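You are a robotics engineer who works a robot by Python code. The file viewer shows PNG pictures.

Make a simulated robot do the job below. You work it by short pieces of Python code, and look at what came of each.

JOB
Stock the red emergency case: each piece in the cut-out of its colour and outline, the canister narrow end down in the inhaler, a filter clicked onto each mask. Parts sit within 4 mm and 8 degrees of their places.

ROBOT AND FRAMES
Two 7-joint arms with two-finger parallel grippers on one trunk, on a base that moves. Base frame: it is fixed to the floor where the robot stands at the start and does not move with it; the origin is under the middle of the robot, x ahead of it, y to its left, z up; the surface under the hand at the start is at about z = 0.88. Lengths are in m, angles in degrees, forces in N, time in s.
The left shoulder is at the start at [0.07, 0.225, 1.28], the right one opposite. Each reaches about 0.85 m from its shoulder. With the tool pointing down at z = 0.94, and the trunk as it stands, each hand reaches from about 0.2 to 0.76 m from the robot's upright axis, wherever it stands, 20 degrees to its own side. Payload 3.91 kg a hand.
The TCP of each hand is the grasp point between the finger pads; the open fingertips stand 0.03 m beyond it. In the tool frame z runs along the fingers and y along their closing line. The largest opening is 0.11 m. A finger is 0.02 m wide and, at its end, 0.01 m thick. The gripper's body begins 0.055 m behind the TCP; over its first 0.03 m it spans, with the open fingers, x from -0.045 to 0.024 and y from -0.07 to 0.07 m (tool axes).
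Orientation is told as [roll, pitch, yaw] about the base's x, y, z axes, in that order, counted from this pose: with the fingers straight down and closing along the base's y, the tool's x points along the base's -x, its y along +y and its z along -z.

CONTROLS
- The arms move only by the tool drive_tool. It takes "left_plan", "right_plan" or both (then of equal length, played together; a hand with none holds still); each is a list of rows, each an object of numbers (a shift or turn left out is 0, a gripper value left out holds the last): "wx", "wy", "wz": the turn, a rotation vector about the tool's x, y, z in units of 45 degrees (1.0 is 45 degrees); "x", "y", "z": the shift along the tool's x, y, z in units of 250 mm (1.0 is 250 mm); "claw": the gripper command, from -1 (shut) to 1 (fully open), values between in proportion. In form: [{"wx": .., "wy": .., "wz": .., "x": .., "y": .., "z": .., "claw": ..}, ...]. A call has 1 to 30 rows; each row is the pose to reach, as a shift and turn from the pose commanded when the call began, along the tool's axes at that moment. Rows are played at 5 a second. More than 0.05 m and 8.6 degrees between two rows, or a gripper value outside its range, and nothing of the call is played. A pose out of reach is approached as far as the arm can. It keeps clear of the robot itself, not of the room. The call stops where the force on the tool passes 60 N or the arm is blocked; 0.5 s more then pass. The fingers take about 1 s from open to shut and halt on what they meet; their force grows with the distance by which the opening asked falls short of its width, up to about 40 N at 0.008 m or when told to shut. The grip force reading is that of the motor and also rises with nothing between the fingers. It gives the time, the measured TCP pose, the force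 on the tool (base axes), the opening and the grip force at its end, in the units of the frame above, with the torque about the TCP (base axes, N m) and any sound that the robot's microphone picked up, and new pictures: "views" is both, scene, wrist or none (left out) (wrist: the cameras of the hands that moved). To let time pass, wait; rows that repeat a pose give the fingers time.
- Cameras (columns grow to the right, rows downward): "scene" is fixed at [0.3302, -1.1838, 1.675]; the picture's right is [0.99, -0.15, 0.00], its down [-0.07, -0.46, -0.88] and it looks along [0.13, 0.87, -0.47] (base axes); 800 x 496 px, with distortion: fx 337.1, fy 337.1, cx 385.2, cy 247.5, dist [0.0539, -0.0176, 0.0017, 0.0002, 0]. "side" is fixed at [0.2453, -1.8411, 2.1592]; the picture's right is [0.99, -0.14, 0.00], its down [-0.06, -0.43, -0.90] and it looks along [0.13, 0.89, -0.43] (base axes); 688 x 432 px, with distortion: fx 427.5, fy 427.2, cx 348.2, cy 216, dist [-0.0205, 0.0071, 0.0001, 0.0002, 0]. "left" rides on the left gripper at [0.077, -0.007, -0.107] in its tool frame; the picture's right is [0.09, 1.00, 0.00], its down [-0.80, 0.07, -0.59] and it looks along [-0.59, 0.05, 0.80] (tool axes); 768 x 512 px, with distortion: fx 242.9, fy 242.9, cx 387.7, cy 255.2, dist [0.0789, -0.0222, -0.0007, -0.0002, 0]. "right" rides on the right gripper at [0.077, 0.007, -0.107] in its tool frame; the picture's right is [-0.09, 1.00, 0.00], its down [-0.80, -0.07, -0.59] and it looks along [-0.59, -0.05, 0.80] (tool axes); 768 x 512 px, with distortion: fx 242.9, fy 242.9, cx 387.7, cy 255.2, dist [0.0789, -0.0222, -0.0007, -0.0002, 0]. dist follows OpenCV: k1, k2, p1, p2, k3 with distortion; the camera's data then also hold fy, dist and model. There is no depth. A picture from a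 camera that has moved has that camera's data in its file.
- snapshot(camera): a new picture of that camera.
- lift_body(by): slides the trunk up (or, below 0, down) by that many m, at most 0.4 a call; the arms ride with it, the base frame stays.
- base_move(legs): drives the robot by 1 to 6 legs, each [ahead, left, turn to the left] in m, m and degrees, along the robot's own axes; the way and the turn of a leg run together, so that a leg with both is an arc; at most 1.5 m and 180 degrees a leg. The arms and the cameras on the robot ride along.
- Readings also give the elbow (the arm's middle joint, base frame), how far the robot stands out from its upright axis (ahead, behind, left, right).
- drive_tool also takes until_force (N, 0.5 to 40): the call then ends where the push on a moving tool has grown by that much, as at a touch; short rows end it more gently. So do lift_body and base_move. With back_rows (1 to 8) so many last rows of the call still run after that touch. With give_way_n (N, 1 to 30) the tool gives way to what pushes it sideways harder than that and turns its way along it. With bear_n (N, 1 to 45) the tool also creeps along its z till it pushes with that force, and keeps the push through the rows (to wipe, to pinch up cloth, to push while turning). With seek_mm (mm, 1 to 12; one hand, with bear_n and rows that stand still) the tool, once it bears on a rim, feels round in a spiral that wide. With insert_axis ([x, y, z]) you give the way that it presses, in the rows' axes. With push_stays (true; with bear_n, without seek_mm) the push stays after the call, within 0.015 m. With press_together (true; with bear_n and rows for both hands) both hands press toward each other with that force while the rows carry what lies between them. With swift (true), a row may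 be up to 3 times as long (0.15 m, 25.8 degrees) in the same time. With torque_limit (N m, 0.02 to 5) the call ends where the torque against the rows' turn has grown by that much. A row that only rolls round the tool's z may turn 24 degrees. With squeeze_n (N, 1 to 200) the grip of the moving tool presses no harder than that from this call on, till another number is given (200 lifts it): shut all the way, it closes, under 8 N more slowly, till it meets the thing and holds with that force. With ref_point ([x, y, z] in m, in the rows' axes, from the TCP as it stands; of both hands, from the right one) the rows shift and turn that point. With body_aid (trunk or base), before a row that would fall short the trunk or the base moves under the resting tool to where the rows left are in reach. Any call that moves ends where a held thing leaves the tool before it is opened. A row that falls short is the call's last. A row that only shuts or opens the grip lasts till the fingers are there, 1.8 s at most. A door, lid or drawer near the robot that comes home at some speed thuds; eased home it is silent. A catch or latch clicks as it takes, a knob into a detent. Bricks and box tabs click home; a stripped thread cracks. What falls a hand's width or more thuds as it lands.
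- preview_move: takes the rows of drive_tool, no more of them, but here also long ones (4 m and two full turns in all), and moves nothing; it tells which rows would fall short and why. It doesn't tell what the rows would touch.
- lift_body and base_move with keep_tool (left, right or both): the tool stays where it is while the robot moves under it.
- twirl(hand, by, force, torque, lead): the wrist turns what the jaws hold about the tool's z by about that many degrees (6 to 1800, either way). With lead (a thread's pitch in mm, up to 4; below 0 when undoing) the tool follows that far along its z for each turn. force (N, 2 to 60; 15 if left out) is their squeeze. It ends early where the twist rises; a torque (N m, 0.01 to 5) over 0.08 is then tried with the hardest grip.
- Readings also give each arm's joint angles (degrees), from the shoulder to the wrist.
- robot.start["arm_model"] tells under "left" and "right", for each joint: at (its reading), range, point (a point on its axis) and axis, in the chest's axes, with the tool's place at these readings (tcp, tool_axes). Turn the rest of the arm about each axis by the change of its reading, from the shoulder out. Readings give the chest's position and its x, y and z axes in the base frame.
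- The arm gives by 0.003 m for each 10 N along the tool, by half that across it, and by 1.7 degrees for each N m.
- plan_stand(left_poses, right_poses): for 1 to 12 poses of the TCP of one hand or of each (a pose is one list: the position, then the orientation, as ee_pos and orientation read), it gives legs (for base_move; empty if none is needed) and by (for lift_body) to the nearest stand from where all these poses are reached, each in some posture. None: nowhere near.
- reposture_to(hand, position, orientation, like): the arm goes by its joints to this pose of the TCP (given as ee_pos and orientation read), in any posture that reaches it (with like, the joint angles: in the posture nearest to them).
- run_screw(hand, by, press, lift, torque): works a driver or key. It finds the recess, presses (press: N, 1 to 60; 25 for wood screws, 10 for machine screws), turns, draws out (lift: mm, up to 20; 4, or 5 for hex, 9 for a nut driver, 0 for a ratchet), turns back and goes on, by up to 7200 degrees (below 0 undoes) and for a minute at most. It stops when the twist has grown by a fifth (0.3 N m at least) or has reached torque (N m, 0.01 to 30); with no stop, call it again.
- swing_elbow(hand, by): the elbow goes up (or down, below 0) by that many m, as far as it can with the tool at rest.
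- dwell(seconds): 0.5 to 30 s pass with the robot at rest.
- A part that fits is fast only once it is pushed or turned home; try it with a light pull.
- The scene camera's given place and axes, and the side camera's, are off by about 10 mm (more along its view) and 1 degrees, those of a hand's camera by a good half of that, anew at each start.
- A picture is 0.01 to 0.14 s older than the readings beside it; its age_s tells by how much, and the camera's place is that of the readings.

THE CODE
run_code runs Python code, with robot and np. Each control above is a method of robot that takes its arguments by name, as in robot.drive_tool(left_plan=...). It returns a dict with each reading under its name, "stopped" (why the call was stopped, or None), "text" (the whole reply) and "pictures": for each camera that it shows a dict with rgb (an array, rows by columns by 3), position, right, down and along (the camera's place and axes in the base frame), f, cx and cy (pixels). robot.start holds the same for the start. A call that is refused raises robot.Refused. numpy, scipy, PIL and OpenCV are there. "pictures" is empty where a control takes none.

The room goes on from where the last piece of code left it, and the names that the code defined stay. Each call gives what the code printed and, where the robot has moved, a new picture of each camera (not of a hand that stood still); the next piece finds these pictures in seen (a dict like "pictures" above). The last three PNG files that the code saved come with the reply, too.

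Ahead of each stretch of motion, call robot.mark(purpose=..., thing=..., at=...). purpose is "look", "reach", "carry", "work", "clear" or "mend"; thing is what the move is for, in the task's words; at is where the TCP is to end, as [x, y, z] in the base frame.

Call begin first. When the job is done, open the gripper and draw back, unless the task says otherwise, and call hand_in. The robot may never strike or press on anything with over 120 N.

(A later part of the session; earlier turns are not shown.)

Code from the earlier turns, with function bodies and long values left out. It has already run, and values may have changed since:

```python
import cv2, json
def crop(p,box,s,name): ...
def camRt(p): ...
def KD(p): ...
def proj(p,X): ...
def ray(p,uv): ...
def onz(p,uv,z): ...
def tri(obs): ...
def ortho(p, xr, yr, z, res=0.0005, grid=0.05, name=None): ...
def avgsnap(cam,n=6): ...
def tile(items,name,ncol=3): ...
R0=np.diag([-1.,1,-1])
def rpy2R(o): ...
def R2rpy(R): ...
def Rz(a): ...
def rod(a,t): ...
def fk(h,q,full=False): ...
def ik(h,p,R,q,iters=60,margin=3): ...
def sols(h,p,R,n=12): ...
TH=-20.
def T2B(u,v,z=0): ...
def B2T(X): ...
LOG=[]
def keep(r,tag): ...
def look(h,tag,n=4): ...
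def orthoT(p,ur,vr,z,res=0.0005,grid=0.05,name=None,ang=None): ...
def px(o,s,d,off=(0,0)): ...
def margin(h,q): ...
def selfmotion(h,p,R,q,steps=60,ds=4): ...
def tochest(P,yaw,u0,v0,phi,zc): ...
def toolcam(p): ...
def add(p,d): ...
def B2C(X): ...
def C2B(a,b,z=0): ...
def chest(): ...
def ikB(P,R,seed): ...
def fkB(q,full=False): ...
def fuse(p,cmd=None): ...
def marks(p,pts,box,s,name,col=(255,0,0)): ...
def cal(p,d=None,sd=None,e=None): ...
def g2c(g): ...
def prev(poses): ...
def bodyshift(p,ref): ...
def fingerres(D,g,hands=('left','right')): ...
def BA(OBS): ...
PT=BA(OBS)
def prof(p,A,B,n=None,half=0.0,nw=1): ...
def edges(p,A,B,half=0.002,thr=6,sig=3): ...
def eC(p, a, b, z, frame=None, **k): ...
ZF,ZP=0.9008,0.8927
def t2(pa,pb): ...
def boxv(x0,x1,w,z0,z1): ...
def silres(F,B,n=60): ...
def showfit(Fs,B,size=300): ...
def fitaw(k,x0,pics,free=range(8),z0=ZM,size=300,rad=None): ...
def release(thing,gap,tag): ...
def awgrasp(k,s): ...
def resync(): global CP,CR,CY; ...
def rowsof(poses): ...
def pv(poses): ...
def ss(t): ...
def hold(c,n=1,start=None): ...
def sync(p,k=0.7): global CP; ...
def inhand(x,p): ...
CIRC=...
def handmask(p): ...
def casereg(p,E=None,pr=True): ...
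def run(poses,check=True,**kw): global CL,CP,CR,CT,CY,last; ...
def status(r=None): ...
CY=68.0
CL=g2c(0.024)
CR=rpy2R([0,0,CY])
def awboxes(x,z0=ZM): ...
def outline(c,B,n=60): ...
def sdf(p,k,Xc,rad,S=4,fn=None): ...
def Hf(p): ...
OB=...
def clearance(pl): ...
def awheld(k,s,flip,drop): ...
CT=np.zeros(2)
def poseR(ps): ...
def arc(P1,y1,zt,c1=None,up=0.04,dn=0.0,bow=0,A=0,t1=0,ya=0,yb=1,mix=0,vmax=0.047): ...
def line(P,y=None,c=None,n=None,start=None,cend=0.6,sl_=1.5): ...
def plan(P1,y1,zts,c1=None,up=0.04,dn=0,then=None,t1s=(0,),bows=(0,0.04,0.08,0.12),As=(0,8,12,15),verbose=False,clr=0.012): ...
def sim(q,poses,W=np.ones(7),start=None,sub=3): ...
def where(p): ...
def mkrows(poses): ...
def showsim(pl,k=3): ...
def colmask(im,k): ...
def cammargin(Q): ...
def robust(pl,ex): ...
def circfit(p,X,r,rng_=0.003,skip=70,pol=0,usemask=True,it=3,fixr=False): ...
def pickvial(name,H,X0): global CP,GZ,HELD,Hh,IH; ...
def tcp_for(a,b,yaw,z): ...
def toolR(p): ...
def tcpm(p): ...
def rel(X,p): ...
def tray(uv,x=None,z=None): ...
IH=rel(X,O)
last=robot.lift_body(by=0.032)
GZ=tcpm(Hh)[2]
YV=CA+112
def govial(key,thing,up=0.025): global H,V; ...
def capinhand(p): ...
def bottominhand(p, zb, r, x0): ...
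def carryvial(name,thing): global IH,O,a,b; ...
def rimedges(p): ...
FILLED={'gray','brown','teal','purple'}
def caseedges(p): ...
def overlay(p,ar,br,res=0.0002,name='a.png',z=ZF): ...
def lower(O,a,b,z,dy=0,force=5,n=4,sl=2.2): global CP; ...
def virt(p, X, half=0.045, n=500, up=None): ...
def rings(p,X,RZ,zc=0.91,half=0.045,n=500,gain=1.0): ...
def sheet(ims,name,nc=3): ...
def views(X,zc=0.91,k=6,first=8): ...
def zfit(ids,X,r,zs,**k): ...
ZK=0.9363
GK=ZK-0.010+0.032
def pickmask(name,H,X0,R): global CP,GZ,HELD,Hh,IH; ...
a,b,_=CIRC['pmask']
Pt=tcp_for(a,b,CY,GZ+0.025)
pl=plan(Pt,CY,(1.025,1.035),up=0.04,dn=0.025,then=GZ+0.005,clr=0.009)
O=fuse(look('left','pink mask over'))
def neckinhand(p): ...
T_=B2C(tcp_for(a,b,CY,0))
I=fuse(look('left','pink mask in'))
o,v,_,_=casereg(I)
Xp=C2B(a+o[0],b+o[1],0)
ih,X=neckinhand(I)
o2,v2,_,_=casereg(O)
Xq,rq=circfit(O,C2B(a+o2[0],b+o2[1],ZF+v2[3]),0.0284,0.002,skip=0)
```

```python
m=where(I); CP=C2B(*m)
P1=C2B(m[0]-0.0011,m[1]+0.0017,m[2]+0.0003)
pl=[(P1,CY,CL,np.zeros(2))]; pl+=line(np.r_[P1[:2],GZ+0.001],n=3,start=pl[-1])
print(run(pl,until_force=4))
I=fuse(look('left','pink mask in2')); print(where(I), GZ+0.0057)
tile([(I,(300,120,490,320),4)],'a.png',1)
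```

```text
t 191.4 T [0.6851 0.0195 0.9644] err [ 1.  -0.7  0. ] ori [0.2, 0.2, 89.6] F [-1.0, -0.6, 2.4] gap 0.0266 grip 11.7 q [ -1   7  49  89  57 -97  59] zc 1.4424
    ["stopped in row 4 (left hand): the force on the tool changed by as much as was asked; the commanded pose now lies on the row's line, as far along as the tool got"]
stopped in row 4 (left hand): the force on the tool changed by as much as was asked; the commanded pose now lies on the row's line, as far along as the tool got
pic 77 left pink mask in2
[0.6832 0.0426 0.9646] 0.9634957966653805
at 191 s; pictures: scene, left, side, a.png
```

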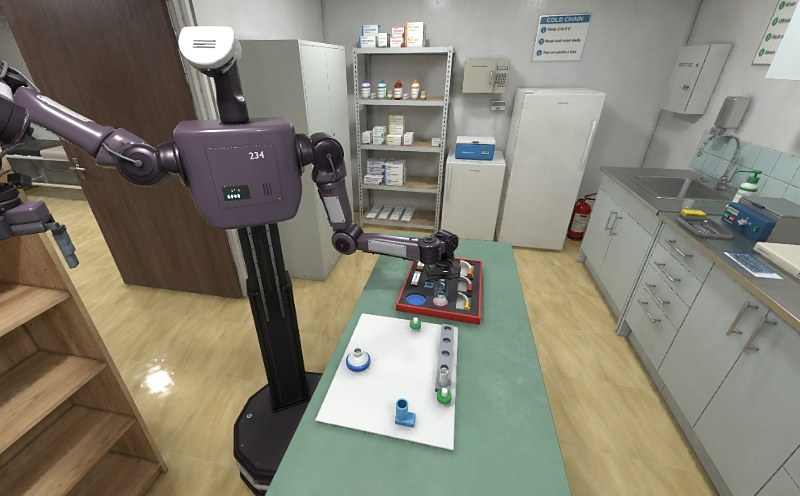

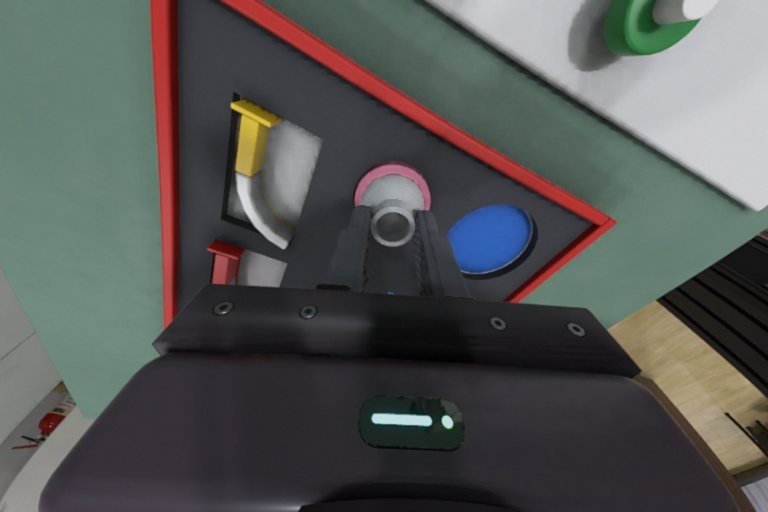

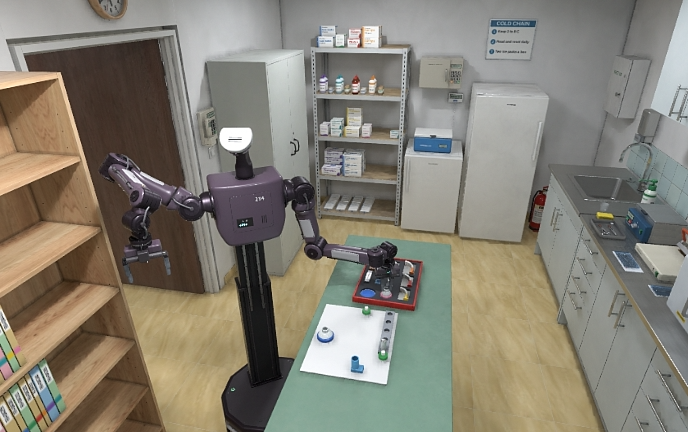

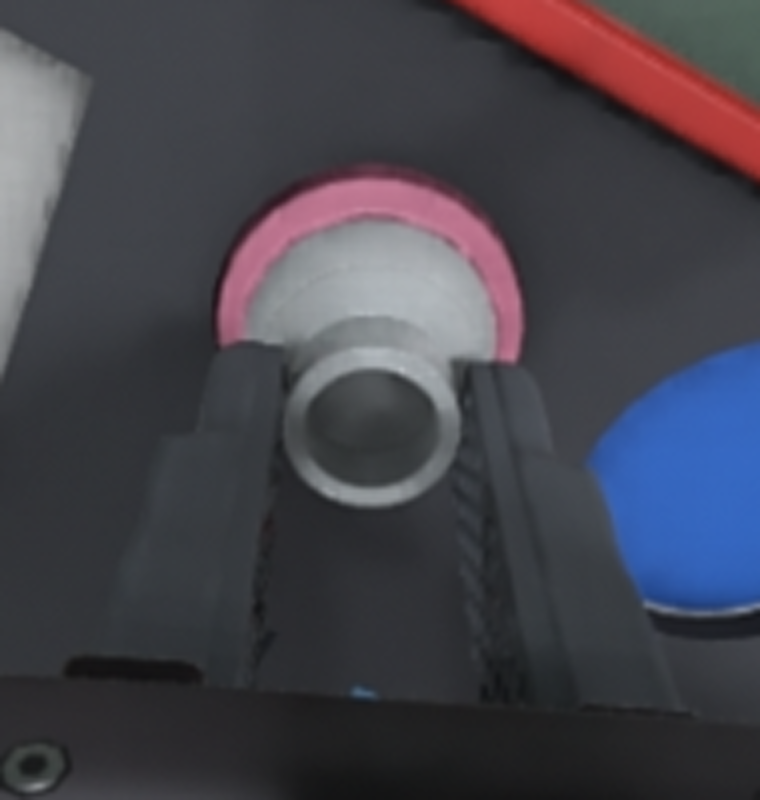

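```python
CP=C2B(*where(I)); R_=release('pink mask',0.040,'pink mask released'); HELD=np.zeros((0,3)); FILLED.add('pmask')
PMR=R_; o,v,_,_=casereg(R_); X,r=circfit(R_,np.r_[tcpm(R_)[:2],ZK+0.0058+v[3]],0.0102,0.003,skip=0,usemask=False,pol=1); print(B2C(X)-[*o,v[3]])
V=PT['pb']; OB.pop('pb')
pl=plan(np.r_[V[:2],0.982],YV,(0.995,1.0),g2c(0.042),up=0.028,dn=0.006,then=GK,clr=0.009,verbose=True); showsim(pl)
print([B2C(p[0]).round(4) for p in pl])
```

```text
t 192.2 T [0.6854 0.0196 0.9639] err [ 1.2  0.9 -0.7] ori [0.2, 0.1, 89.6] F [0.6, -0.1, 0.2] gap 0.0402 grip 0.0 q [ -1   7  49  89  57 -97  59] zc 1.4424
pic 78 left pink mask released
pink mask released n 58 case seen at offset mm [0.8 0.8] deg 0.0 dz -0.97 mad 0.27
circle [0.6847 0.0193 0.9411] r 0.0103 n 72 mad 0.06
[0.68283978 0.04240754 0.9421    ]
0 0 0 0 0 1 0.995 11 None
plan: bow 0 lean 0 mix 0 end lean 0 yaw span 0 1 zt 0.995 rows 11 clear 0.037 f1
sim [[-9, 10, 38, 98, 60, -105, 69], [-15, 11, 14, 109, 65, -105, 89], [-11, 16, -10, 110, 65, -105, 114], [-2, 14, -25, 103, 64, -103, 128]]
[array([0.6832, 0.0426, 0.9901]), array([0.6623, 0.0088, 0.9949]), array([ 0.64  , -0.0274,  0.995 ]), array([ 0.6177, -0.0636,  0.995 ]), array([ 0.5954, -0.0997,  0.995 ]), array([ 0.573 , -0.1359,  0.995 ]), array([ 0.5507, -0.1721,  0.995 ]), array([ 0.5284, -0.2083,  0.995 ]), array([ 0.5061, -0.2444,  0.995 ]), array([ 0.4838, -0.2805,  0.9923]), array([ 0.4788, -0.2887,  0.982 ])]
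at 192 s; pictures: scene, left, side
```

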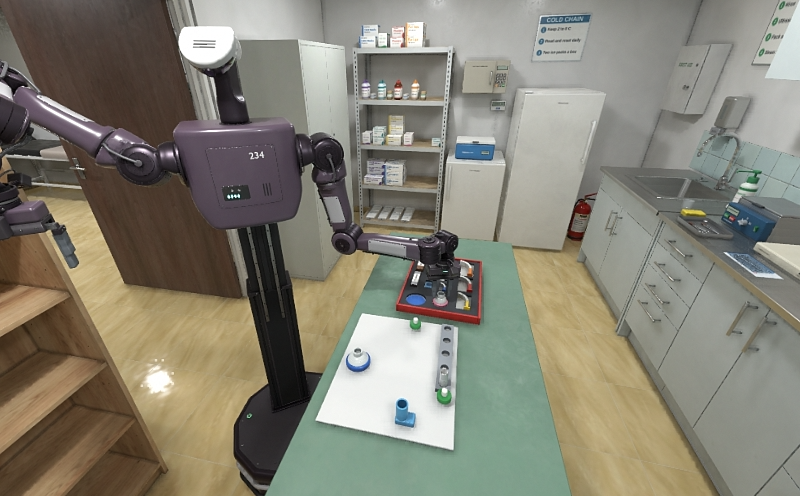

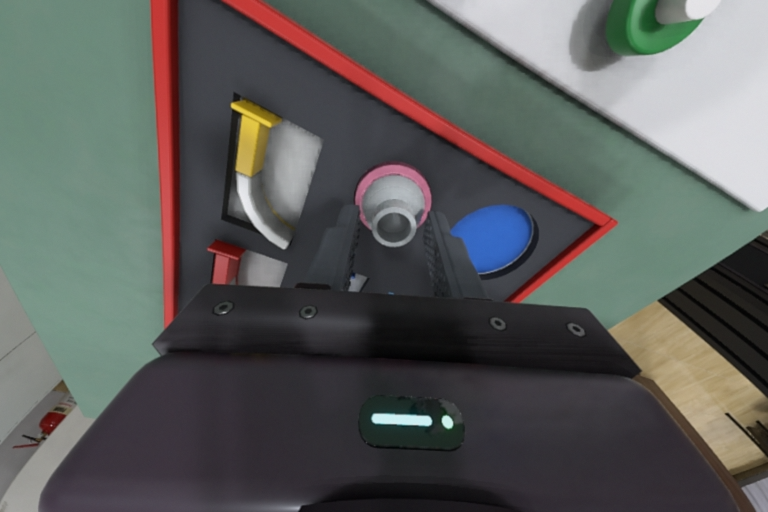

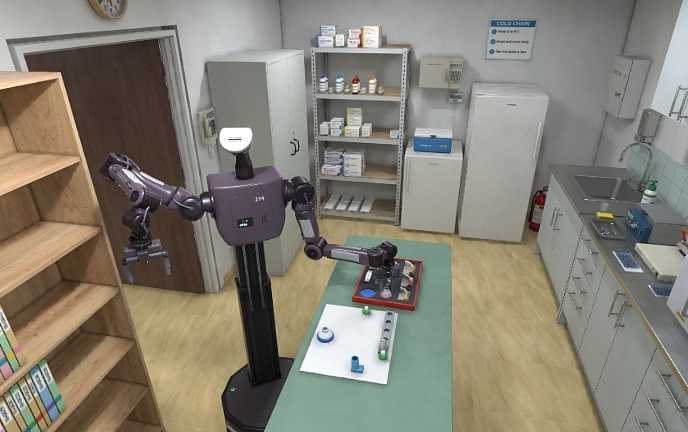

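```python
PM=C2B(0.6828,0.0424,0.9421)
robot.mark(purpose='reach',thing='blue mask',at=[*V[:2].tolist(),GK])
run(pl); OB['pm']=(PM[:2],0.02,0.942); H=fuse(look('left','blue mask hover'))
X,r=circfit(H,V,0.0102,0.004,skip=0,pol=1); print(X-V,r, rel(X,H))
sheet([rings(H,X,[(r,ZK),(0.013,ZK),(0.013,0.924),(0.0353,0.887)],zc=0.915,n=700)],'a.png',1)
```

```text
t 195.2 T [ 0.4666 -0.3022  0.9808] err [-1.8  3.  -1.2] ori [-0.2, -0.1, 89.6] F [0.2, -0.6, 0.3] gap 0.0436 grip 0.1 q [  -4   14  -25  105   63 -102  129] zc 1.442
pic 79 left blue mask hover
circle [ 0.4682 -0.3041  0.9363] r 0.0103 n 72 mad 0.01
[0.00016278 0.00114962 0.        ] 0.010271585481631932 [-0.00264967 -0.0009457  -0.04467529]
at 195 s; pictures: scene, left, side, a.png
```

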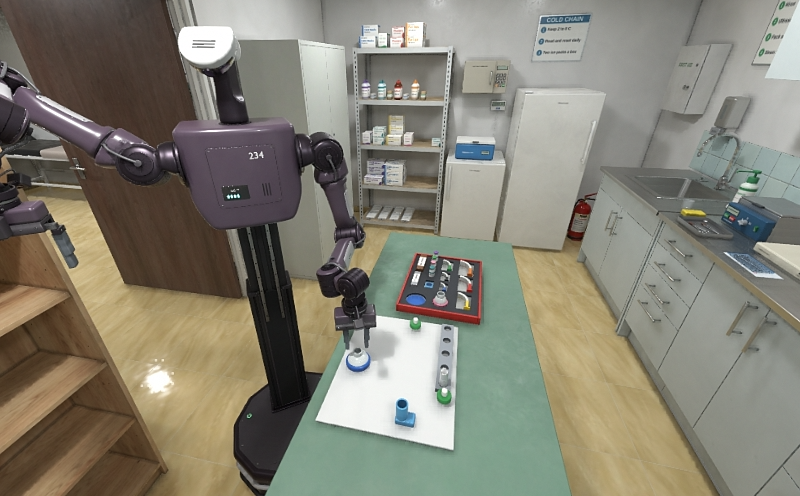

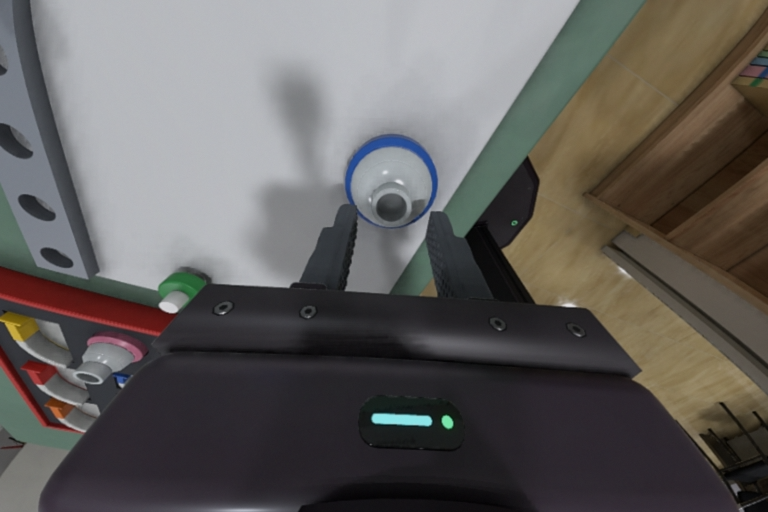

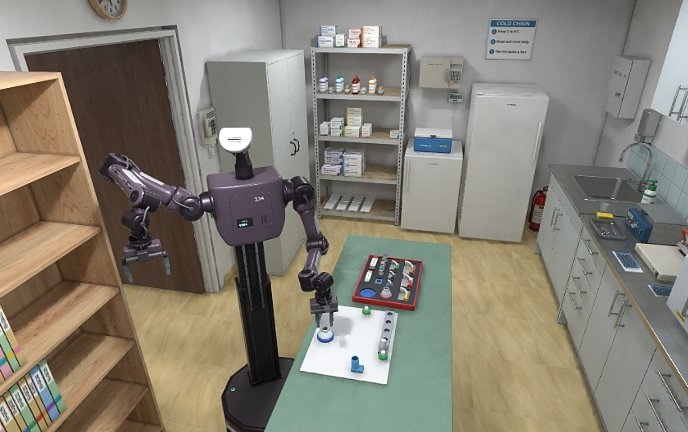

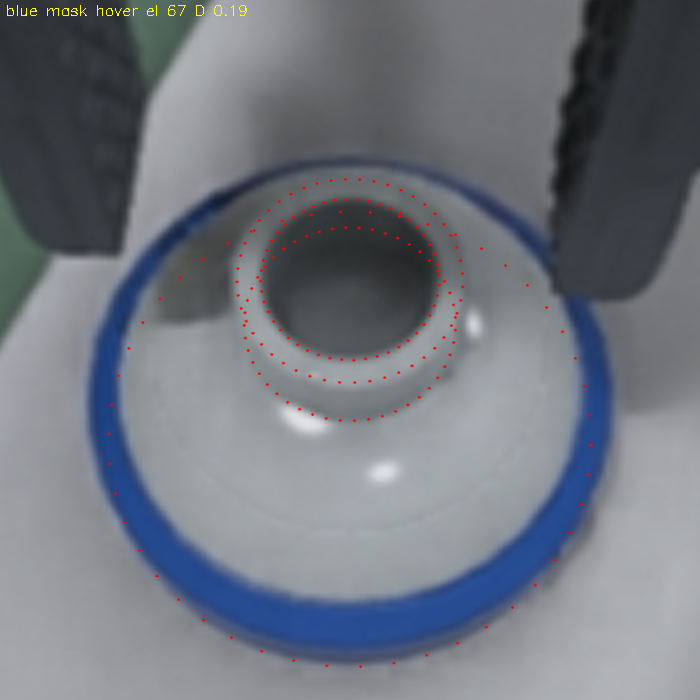

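```python
GK=0.959
pickmask('blue mask',H,V,0.0355)
a,b,_=CIRC['bmask']; Pt=tcp_for(a,b,CY,GZ+0.024)
pl=plan(Pt,CY,(1.01,1.02),up=0.035,dn=0.02,then=GZ+0.005,clr=0.011,verbose=True); showsim(pl)
```

```text
circle [ 0.4682 -0.3041  0.9363] r 0.0103 n 72 mad 0.01
t 198.0 T [ 0.467  -0.304   0.9588] err [-1.1  0.1 -0.2] ori [-0.2, 0.0, 89.6] F [1.0, 0.9, 1.7] gap 0.0261 grip 12.2 q [ -4   9 -21 101  63 -97 124] zc 1.442
pic 80 left blue mask held
sync mm [-0.6 -0.3  0.3]
circle [ 0.4677 -0.3045  0.9363] r 0.0101 n 72 mad 0.08
in hand [-0.0001 -0.0001 -0.0229]
0 0 0 0 0 1 1.01 10 None
plan: bow 0 lean 0 mix 0 end lean 0 yaw span 0 1 zt 1.01 rows 10 clear 0.017 f1
sim [[-2, 14, -25, 104, 63, -103, 129], [-18, 19, -8, 118, 68, -107, 112], [-26, 10, 20, 118, 71, -108, 80], [-18, 3, 40, 107, 73, -104, 55]]
at 198 s; pictures: scene, left, side, a.png
```

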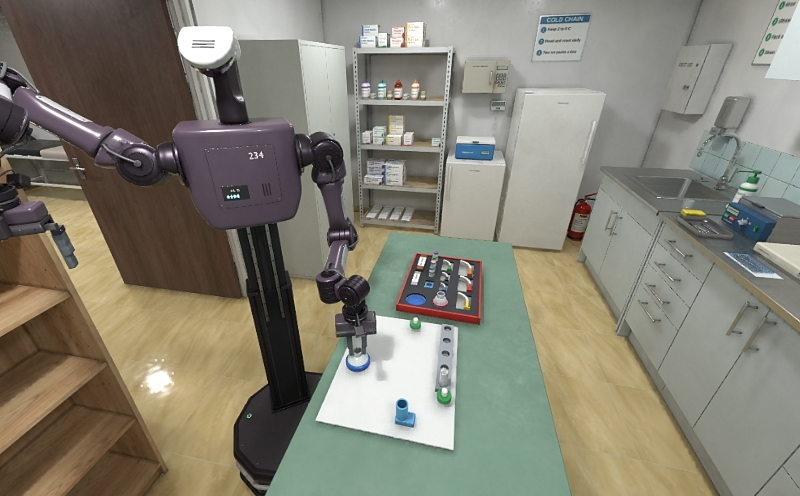

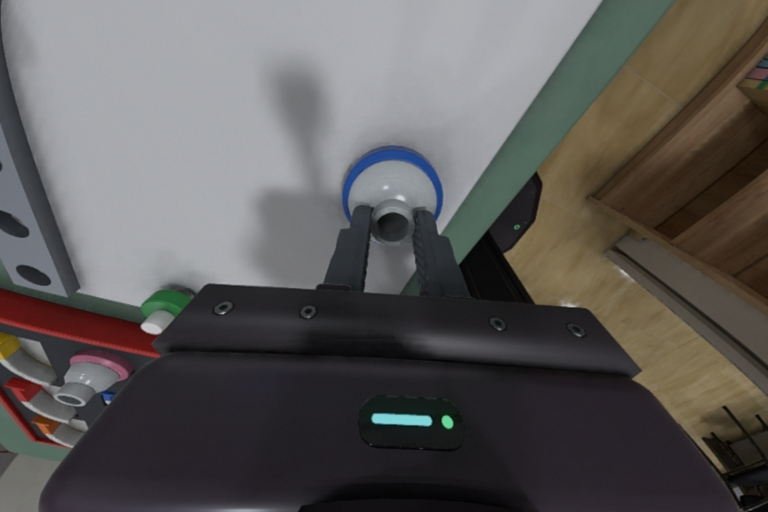

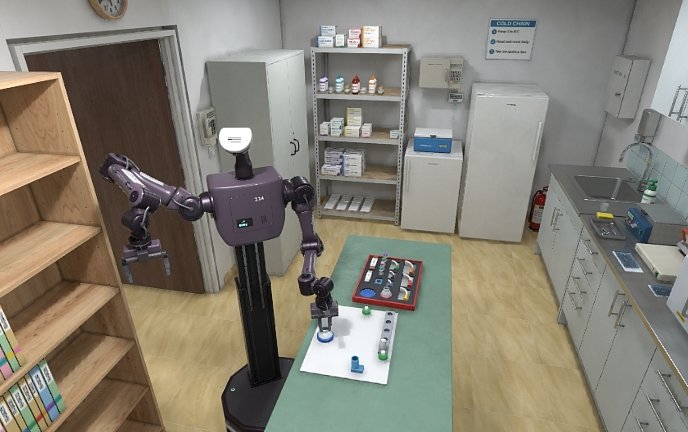

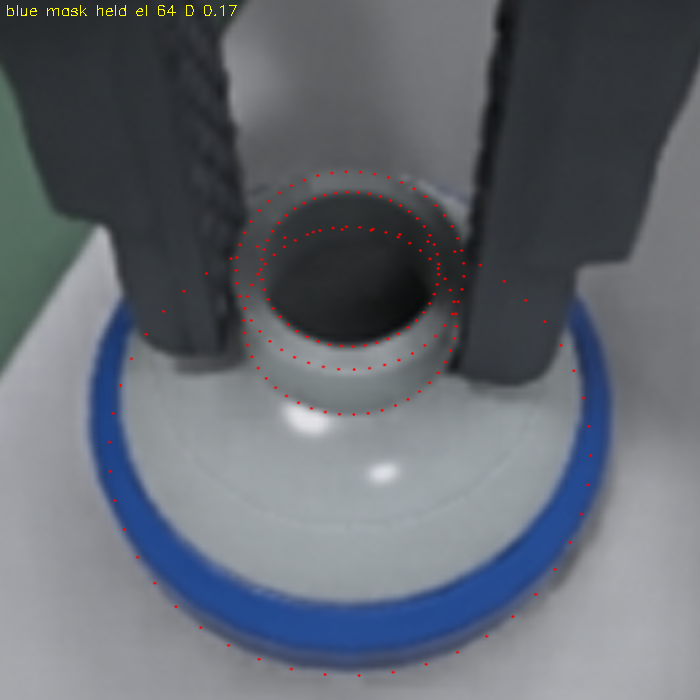

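```python
robot.mark(purpose='carry',thing='blue mask to its cut-out',at=[*Pt[:2].tolist(),GZ+0.006])
run(pl); O=fuse(look('left','blue mask over')); casereg(O)
ih,X=neckinhand(O); print(ih, bottominhand(O,GZ-0.8868,0.0353,ih)); print(where(O),B2C(tcp_for(a,b,CY,0)))
o,v,_,_=casereg(O,pr=False); Xp=C2B(a+o[0],b+o[1],0)
sheet([rings(O,X,[(0.0102,X[2]),(0.0353,X[2]-0.0495)],zc=0.92,n=600,half=0.05),rings(O,Xp,[(CIRC['bmask'][2],ZF+v[3])],zc=0.92,n=600,half=0.05)],'a.png',2)
```

```text
t 200.6 T [0.5949 0.0231 0.988 ] err [ 1.  -0.2  4.8] ori [-0.1, 0.0, 89.6] F [0.0, -0.5, -0.2] gap 0.026 grip 11.6 q [ -18    1   42  108   66 -104   59] zc 1.4427
pic 81 left blue mask over
blue mask over n 86 case seen at offset mm [-1.82  0.71] deg -0.08 dz -0.44 mad 0.14
circle [0.5949 0.0224 0.9646] r 0.0102 n 72 mad 0.01
[-2.09757165e-04 -1.39036742e-05 -2.29315255e-02] [0.00014788 0.00105129]
[0.5955 0.0427 0.988 ] [0.59267486 0.0440378  0.        ]
at 201 s; pictures: scene, left, side, a.png
```

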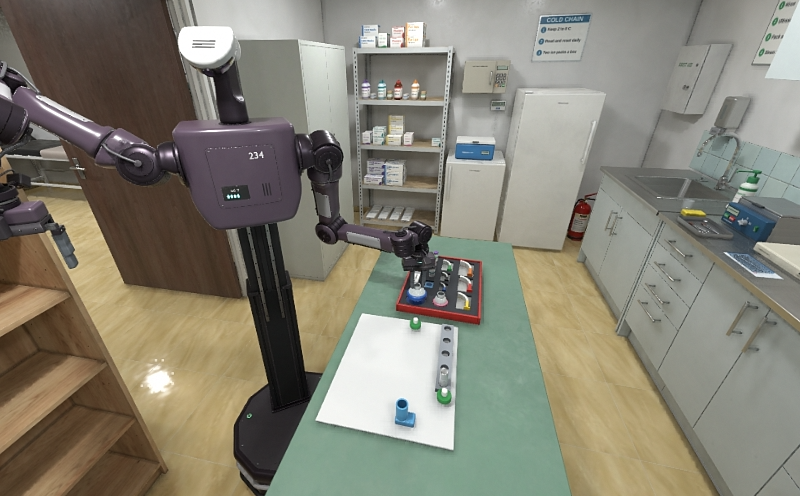

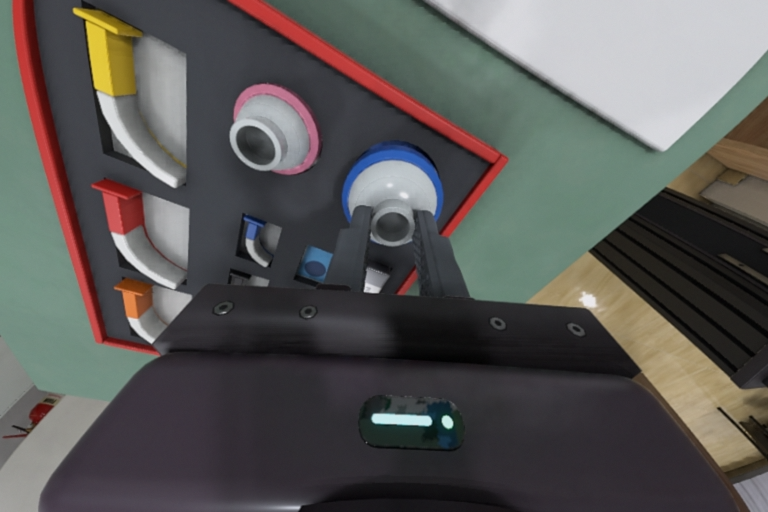

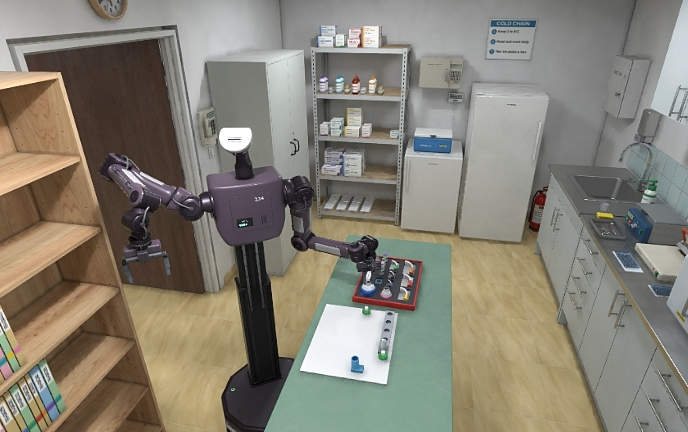

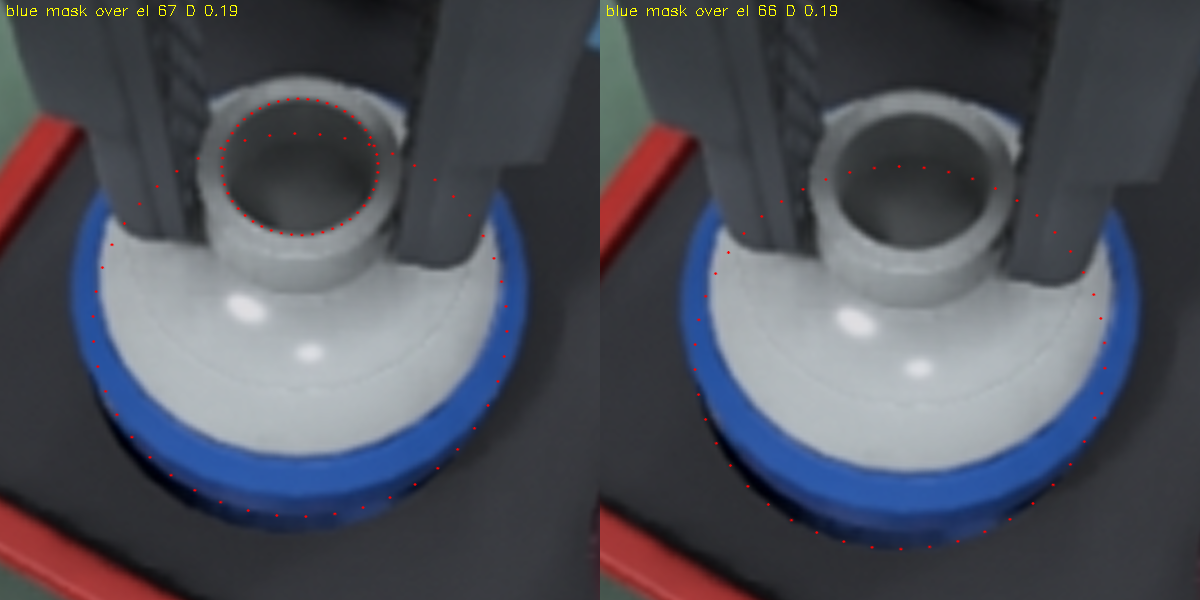

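```python
IH[:2]=[0.0,0.0001]; T_=B2C(tcp_for(a,b,CY,0)); e=B2C(tcpm(O))-B2C(CP); print(T_,e)
print(lower(O,T_[0]+0.6*e[0],T_[1]+0.6*e[1],GZ+0.003,n=5,force=4))
I=fuse(look('left','blue mask in')); print(where(I), GZ+0.0057)
tile([(I,(300,120,490,320),4)],'a.png',1)
```

```text
[0.59287818 0.04400874 0.        ] [ 0.00098559 -0.00067882  0.00430725]
shift mm [-2.   0.9] z meas 0.988
t 202.2 T [0.5936 0.0231 0.9663] err [-1.   0.3  0. ] ori [0.1, 0.0, 89.6] F [0.3, 0.0, 1.2] gap 0.026 grip 11.7 q [-14  -3  45 105  66 -99  55] zc 1.4427
    ["stopped in row 5 (left hand): the force on the tool changed by as much as was asked; the commanded pose now lies on the row's line, as far along as the tool got"]
stopped in row 5 (left hand): the force on the tool changed by as much as was asked; the commanded pose now lies on the row's line, as far along as the tool got
pic 82 left blue mask in
[0.5932 0.0417 0.9652] 0.9649308520483675
at 202 s; pictures: scene, left, side, a.png
```

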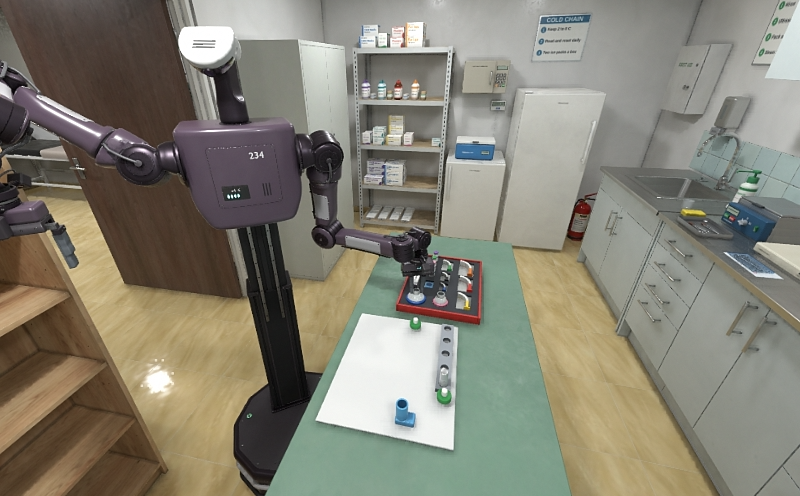

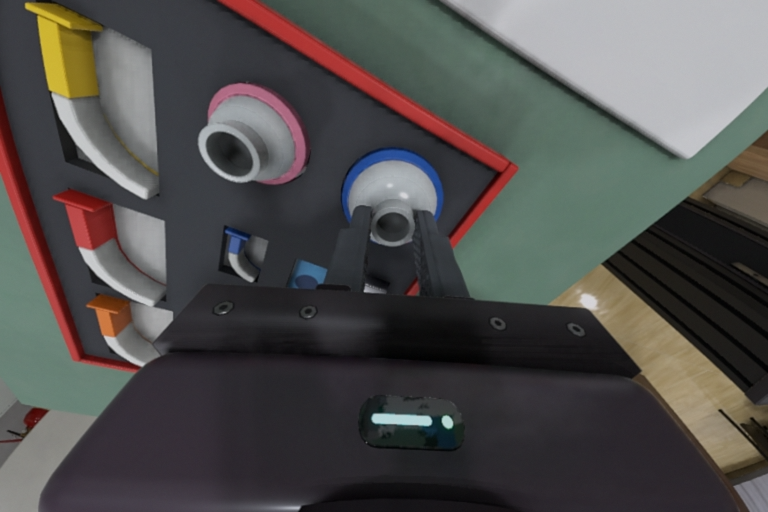

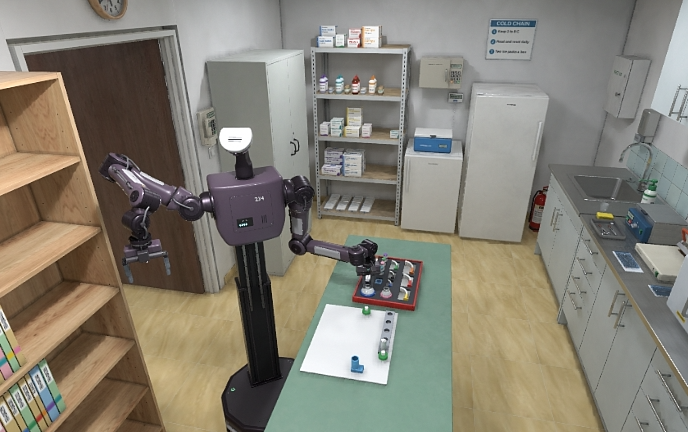

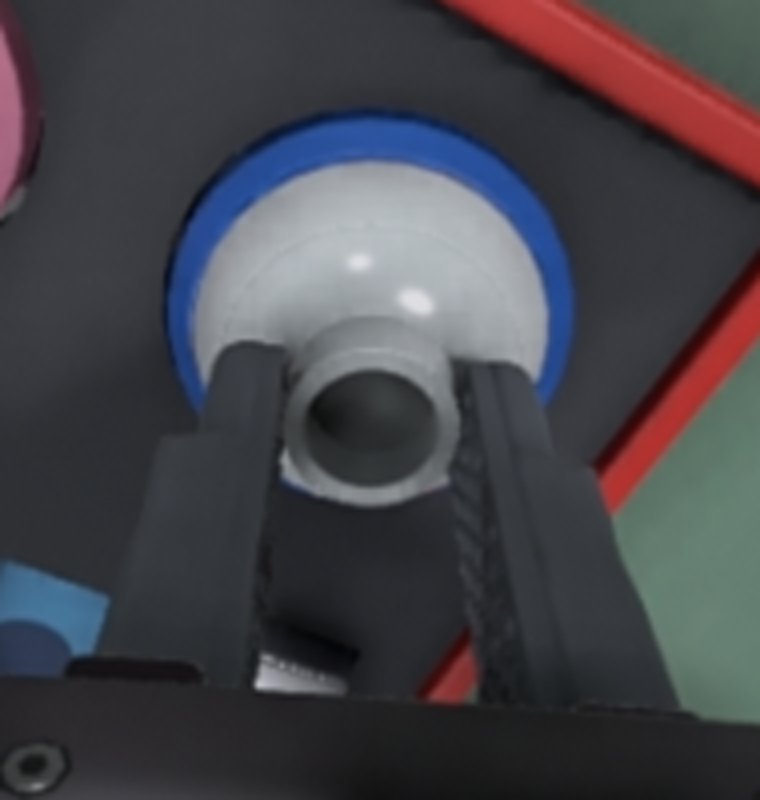

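```python
CP=C2B(*where(I)); R_=release('blue mask',0.040,'blue mask released'); HELD=np.zeros((0,3)); FILLED.add('bmask')
BMR=R_; o,v,_,_=casereg(R_); X,r=circfit(R_,np.r_[tcpm(R_)[:2],ZK+0.0058+v[3]],0.0102,0.003,skip=0,usemask=False,pol=1); print(B2C(X)-[*o,v[3]])
X,r=circfit(R_,PM+C2B(*o,v[3]),0.0102,0.003,skip=0,pol=1); print(B2C(X)-[*o,v[3]])
def boxov(p,C,ang,L0,L1,W,zs,zc=0.91,half=0.045,n=600,extra=[],gain=1):
    im,f,el,D=virt(p,np.r_[C[:2],zc],half,n); M=Rz(ang); im=np.clip(im*gain,0,255).astype(np.uint8)
    for z in zs:
        c=np.array([[-L0,-W/2,0],[L1,-W/2,0],[L1,W/2,0],[-L0,W/2,0]])@M.T+np.r_[C[:2],z]
        for i in range(4):
            for q in f(np.linspace(c[i],c[(i+1)%4],12)): cv2.circle(im,(int(q[0]*16),int(q[1]*16)),12,(255,0,0),-1,cv2.LINE_AA,4)
    t=np.linspace(0,2*np.pi,48,endpoint=False)
    for r,z in extra:
        for q in f(np.c_[C[0]+r*np.cos(t),C[1]+r*np.sin(t),z+0*t]): cv2.circle(im,(int(q[0]*16),int(q[1]*16)),12,(255,255,0),-1,cv2.LINE_AA,4)
    cv2.putText(im,p['tag'],(5,15),0,0.5,(255,255,0),1); return im
Ci=T2B(0.6264,-0.4562,0.946)
sheet([boxov(LOG[i],Ci,TH,0.015,0.032,0.030,[0.8868,0.899],zc=0.915,half=0.05,n=500,extra=[(0.015,0.946),(0.0117,0.946)]) for i in(39,38,32)],'a.png')
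```

```text
t 203.7 T [0.5947 0.0246 0.9648] err [ 0.4  3.6 -0.4] ori [0.1, -0.1, 89.6] F [0.3, -0.2, 0.0] gap 0.0403 grip 0.0 q [-14  -3  45 105  66 -99  54] zc 1.4427
pic 83 left blue mask released
blue mask released n 63 case seen at offset mm [-0.71  1.56] deg -0.23 dz 0.22 mad 0.12
circle [0.594  0.0231 0.9423] r 0.0103 n 72 mad 0.06
[0.59352103 0.04225637 0.9421    ]
circle [0.6837 0.0193 0.9423] r 0.0103 n 72 mad 0.01
[0.68328094 0.04158022 0.9421    ]
at 204 s; pictures: scene, left, side, a.png
```

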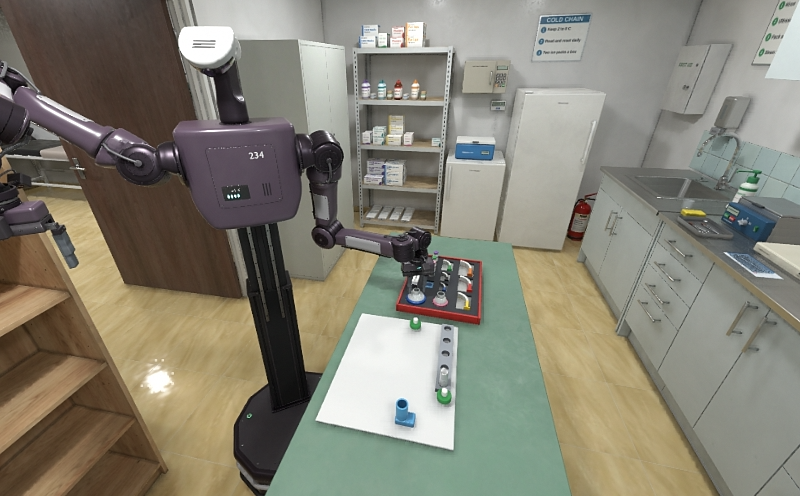

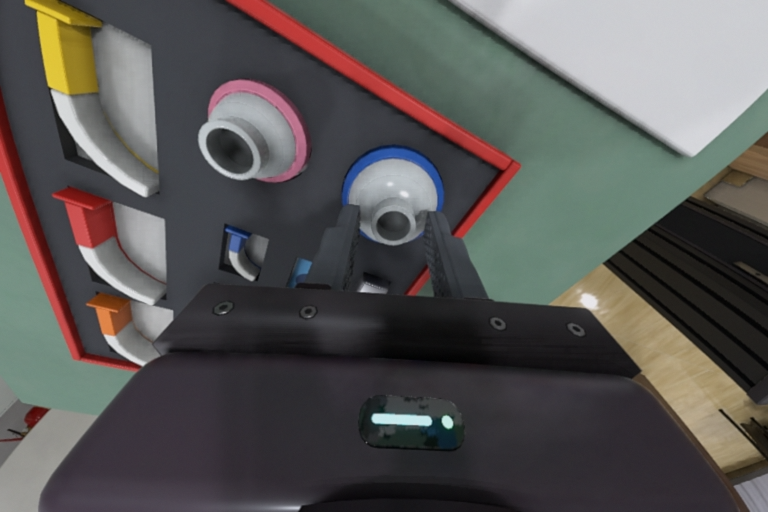

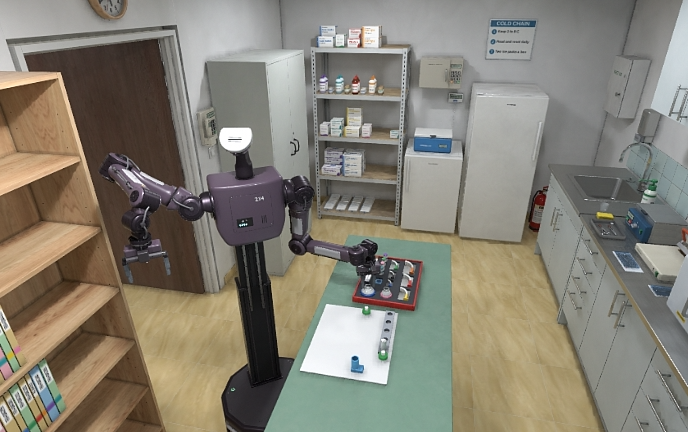

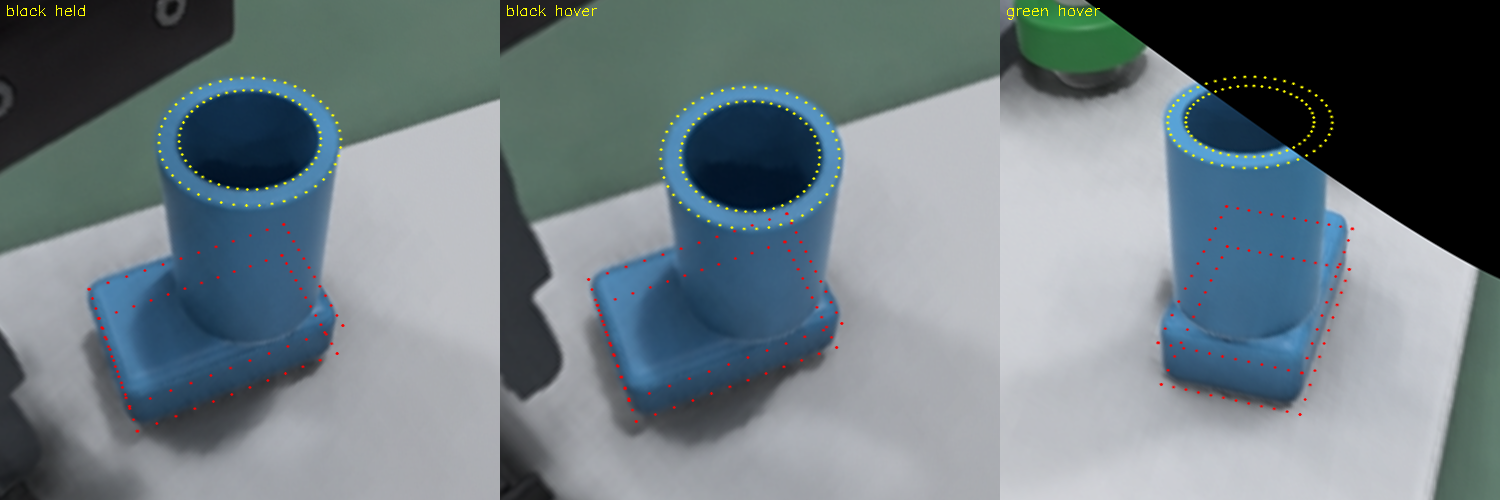

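```python
BM=C2B(0.5935,0.0423,0.9421); PM=C2B(0.6830,0.0420,0.9421); PT['inh']=Ci
def simok(Q):
    if Q[:,1].min()<-12: return 'elbow'
    if Q[:,5].min()<-112.5: return 'j6'
    if (np.abs(Q[:,4])>82).any(): return 'j5'
    if (np.abs(Q[:,6])>165).any(): return 'j7'
    lim=18*(np.maximum(-91-Q[:,5],0)/13.5)**0.4
    if ((lim>0)&(np.abs(Q[:,6])<lim+2)).any(): return 'camera'
def dry(q,P0,y0,P1,y1,zts,up,dn,then,held=None,clr=0.009,bows=(0,0.04,0.08,0.12),As=(0,8,12,15)):
    global CP,CY,CR,CT,HELD
    sv=(CP,CY,CR,CT,HELD); CP=np.array(P0);CY=y0;CR=rpy2R([0,0,y0]);CT=0; HELD=np.zeros((0,3)) if held is None else held
    try:
        cands=sorted([(A*0.6+abs(bow)*100+(abs(ya)+abs(1-yb))*12+(zt-zts[0])*200+mix,bow,A,ya,yb,zt,mix) for zt in zts for bow in bows for A in As for mix in((0,0.5,1) if A else (0,)) for ya,yb in(((0,1),(0.2,1),(0,0.8),(0,0.5)) if abs(y1-CY)>30 else ((0,1),))])
        for c,bow,A,ya,yb,zt,mix in cands[:120]:
            pl=arc(P1,y1,zt,None,up,dn,bow,A,0,ya,yb,mix)
            if len(pl)>29 or clearance(pl)[0]<clr: continue
            Q=sim(q,pl+[(np.r_[P1[:2],then],y1,CL,np.zeros(2))],start=(CP,CR),sub=1)
            if simok(Q[1:]) is None: return dict(c=round(c,1),bow=bow,A=A,ya=ya,yb=yb,zt=zt,mix=mix,n=len(pl)),Q
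        return None,None
    finally: CP,CY,CR,CT,HELD=sv
OB.pop('inh',None); GI=0.956
import time; t0=time.time()
for Yp in(25,50,70,90,110):
    d,Q=dry(last['left_joint angles'],CP,CY,np.r_[Ci[:2],0.99],Yp,(1.0,),0.028,0.006,GI)
    print(Yp,d,None if Q is None else Q[-1].round())
    if d is None: continue
    OB['bm']=(BM[:2],0.025,0.942)
    hd=np.array([[x,y,GI-0.885] for x in(-.03,0,.03) for y in(-.03,0,.03)])
    d2,Q2=dry(Q[-1],np.r_[Ci[:2],GI],Yp,C2B(0.6262,0.1625,GI+0.024),Yp-92,(1.03,),0.03,0.045,GI+0.005,hd,clr=0.004); OB.pop('bm')
    print('   ',d2,None if Q2 is None else Q2[-1].round(),time.time()-t0)
```

```text
25 {'c': 0.0, 'bow': 0, 'A': 0, 'ya': 0, 'yb': 1, 'zt': 1.0, 'mix': 0, 'n': 12} [ 36.  -3.   3.  46.  32. -81.  68.]
    None None 12.826170682907104
50 {'c': 0.0, 'bow': 0, 'A': 0, 'ya': 0, 'yb': 1, 'zt': 1.0, 'mix': 0, 'n': 12} [ 38.  -4.   4.  44.  38. -80.  87.]
    {'c': 11.2, 'bow': 0.04, 'A': 12, 'ya': 0, 'yb': 1, 'zt': 1.03, 'mix': 0, 'n': 17} [ -0.  -2.  83.  96.  -4. -95. -46.] 19.50826597213745
70 {'c': 0.0, 'bow': 0, 'A': 0, 'ya': 0, 'yb': 1, 'zt': 1.0, 'mix': 0, 'n': 12} [ 39.  -5.   6.  43.  42. -78. 102.]
    {'c': 9.6, 'bow': 0, 'A': 12, 'ya': 0.2, 'yb': 1, 'zt': 1.03, 'mix': 0, 'n': 18} [ -2.  -1.  77.  96.  21. -95. -45.] 23.920536994934082
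90 {'c': 0.0, 'bow': 0, 'A': 0, 'ya': 0, 'yb': 1, 'zt': 1.0, 'mix': 0, 'n': 12} [ 40.  -6.   7.  41.  46. -77. 118.]
    {'c': 7.2, 'bow': 0, 'A': 12, 'ya': 0, 'yb': 1, 'zt': 1.03, 'mix': 0, 'n': 17} [ -3.   0.  74.  95.  30. -95. -31.] 25.999687671661377
110 {'c': 0.0, 'bow': 0, 'A': 0, 'ya': 0, 'yb': 1, 'zt': 1.0, 'mix': 0, 'n': 12} [ 42.  -7.   9.  39.  49. -75. 135.]
    None None 38.993624448776245
at 204 s; pictures: none, as the robot has not moved
```

```python
pl=plan(np.r_[Ci[:2],0.992],70,(1.0,1.005),g2c(0.046),up=0.028,dn=0.006,then=GI,clr=0.009); showsim(pl)
robot.mark(purpose='reach',thing='inhaler',at=[*Ci[:2].tolist(),GI])
run(pl); OB['bm']=(BM[:2],0.025,0.942); H=fuse(look('left','inhaler hover'))
for z in (0.945,0.946,0.947,0.948): X,r=circfit(H,np.r_[Ci[:2],z],0.0117,0.004,skip=0,pol=1)
X,r=circfit(H,Ci,0.0117,0.004,skip=0,pol=1); print(rel(X,H))
sheet([boxov(H,X,TH,0.015,0.032,0.030,[0.8868,0.900],zc=0.915,half=0.05,n=800,extra=[(0.015,0.946),(0.0117,0.946)])],'a.png',1)
```

```text
plan: bow 0 lean 0 mix 0 end lean 0 yaw span 0 1 zt 1.0 rows 12 clear 0.038 pm
sim [[-17, 9, 23, 110, 65, -106, 77], [-2, 14, 4, 99, 61, -106, 92], [19, 7, -6, 78, 56, -100, 98], [38, -3, 0, 50, 46, -87, 102]]
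t 207.2 T [ 0.6273 -0.4525  0.9919] err [ 0.9  3.7 -0.1] ori [0.0, 0.0, 70.0] F [-0.1, -1.0, 0.0] gap 0.0461 grip 0.1 q [ 36  -2  -2  54  47 -89 100] zc 1.4418
pic 84 left inhaler hover
circle [ 0.6261 -0.4546  0.945 ] r 0.0117 n 72 mad 0.06
circle [ 0.6261 -0.4551  0.946 ] r 0.0117 n 72 mad 0.06
circle [ 0.6262 -0.4556  0.947 ] r 0.0116 n 72 mad 0.06
circle [ 0.6262 -0.4561  0.948 ] r 0.0115 n 72 mad 0.06
circle [ 0.6261 -0.4551  0.946 ] r 0.0117 n 72 mad 0.06
[-0.0011003   0.00041218 -0.04598091]
at 207 s; pictures: scene, left, side, a.png
```

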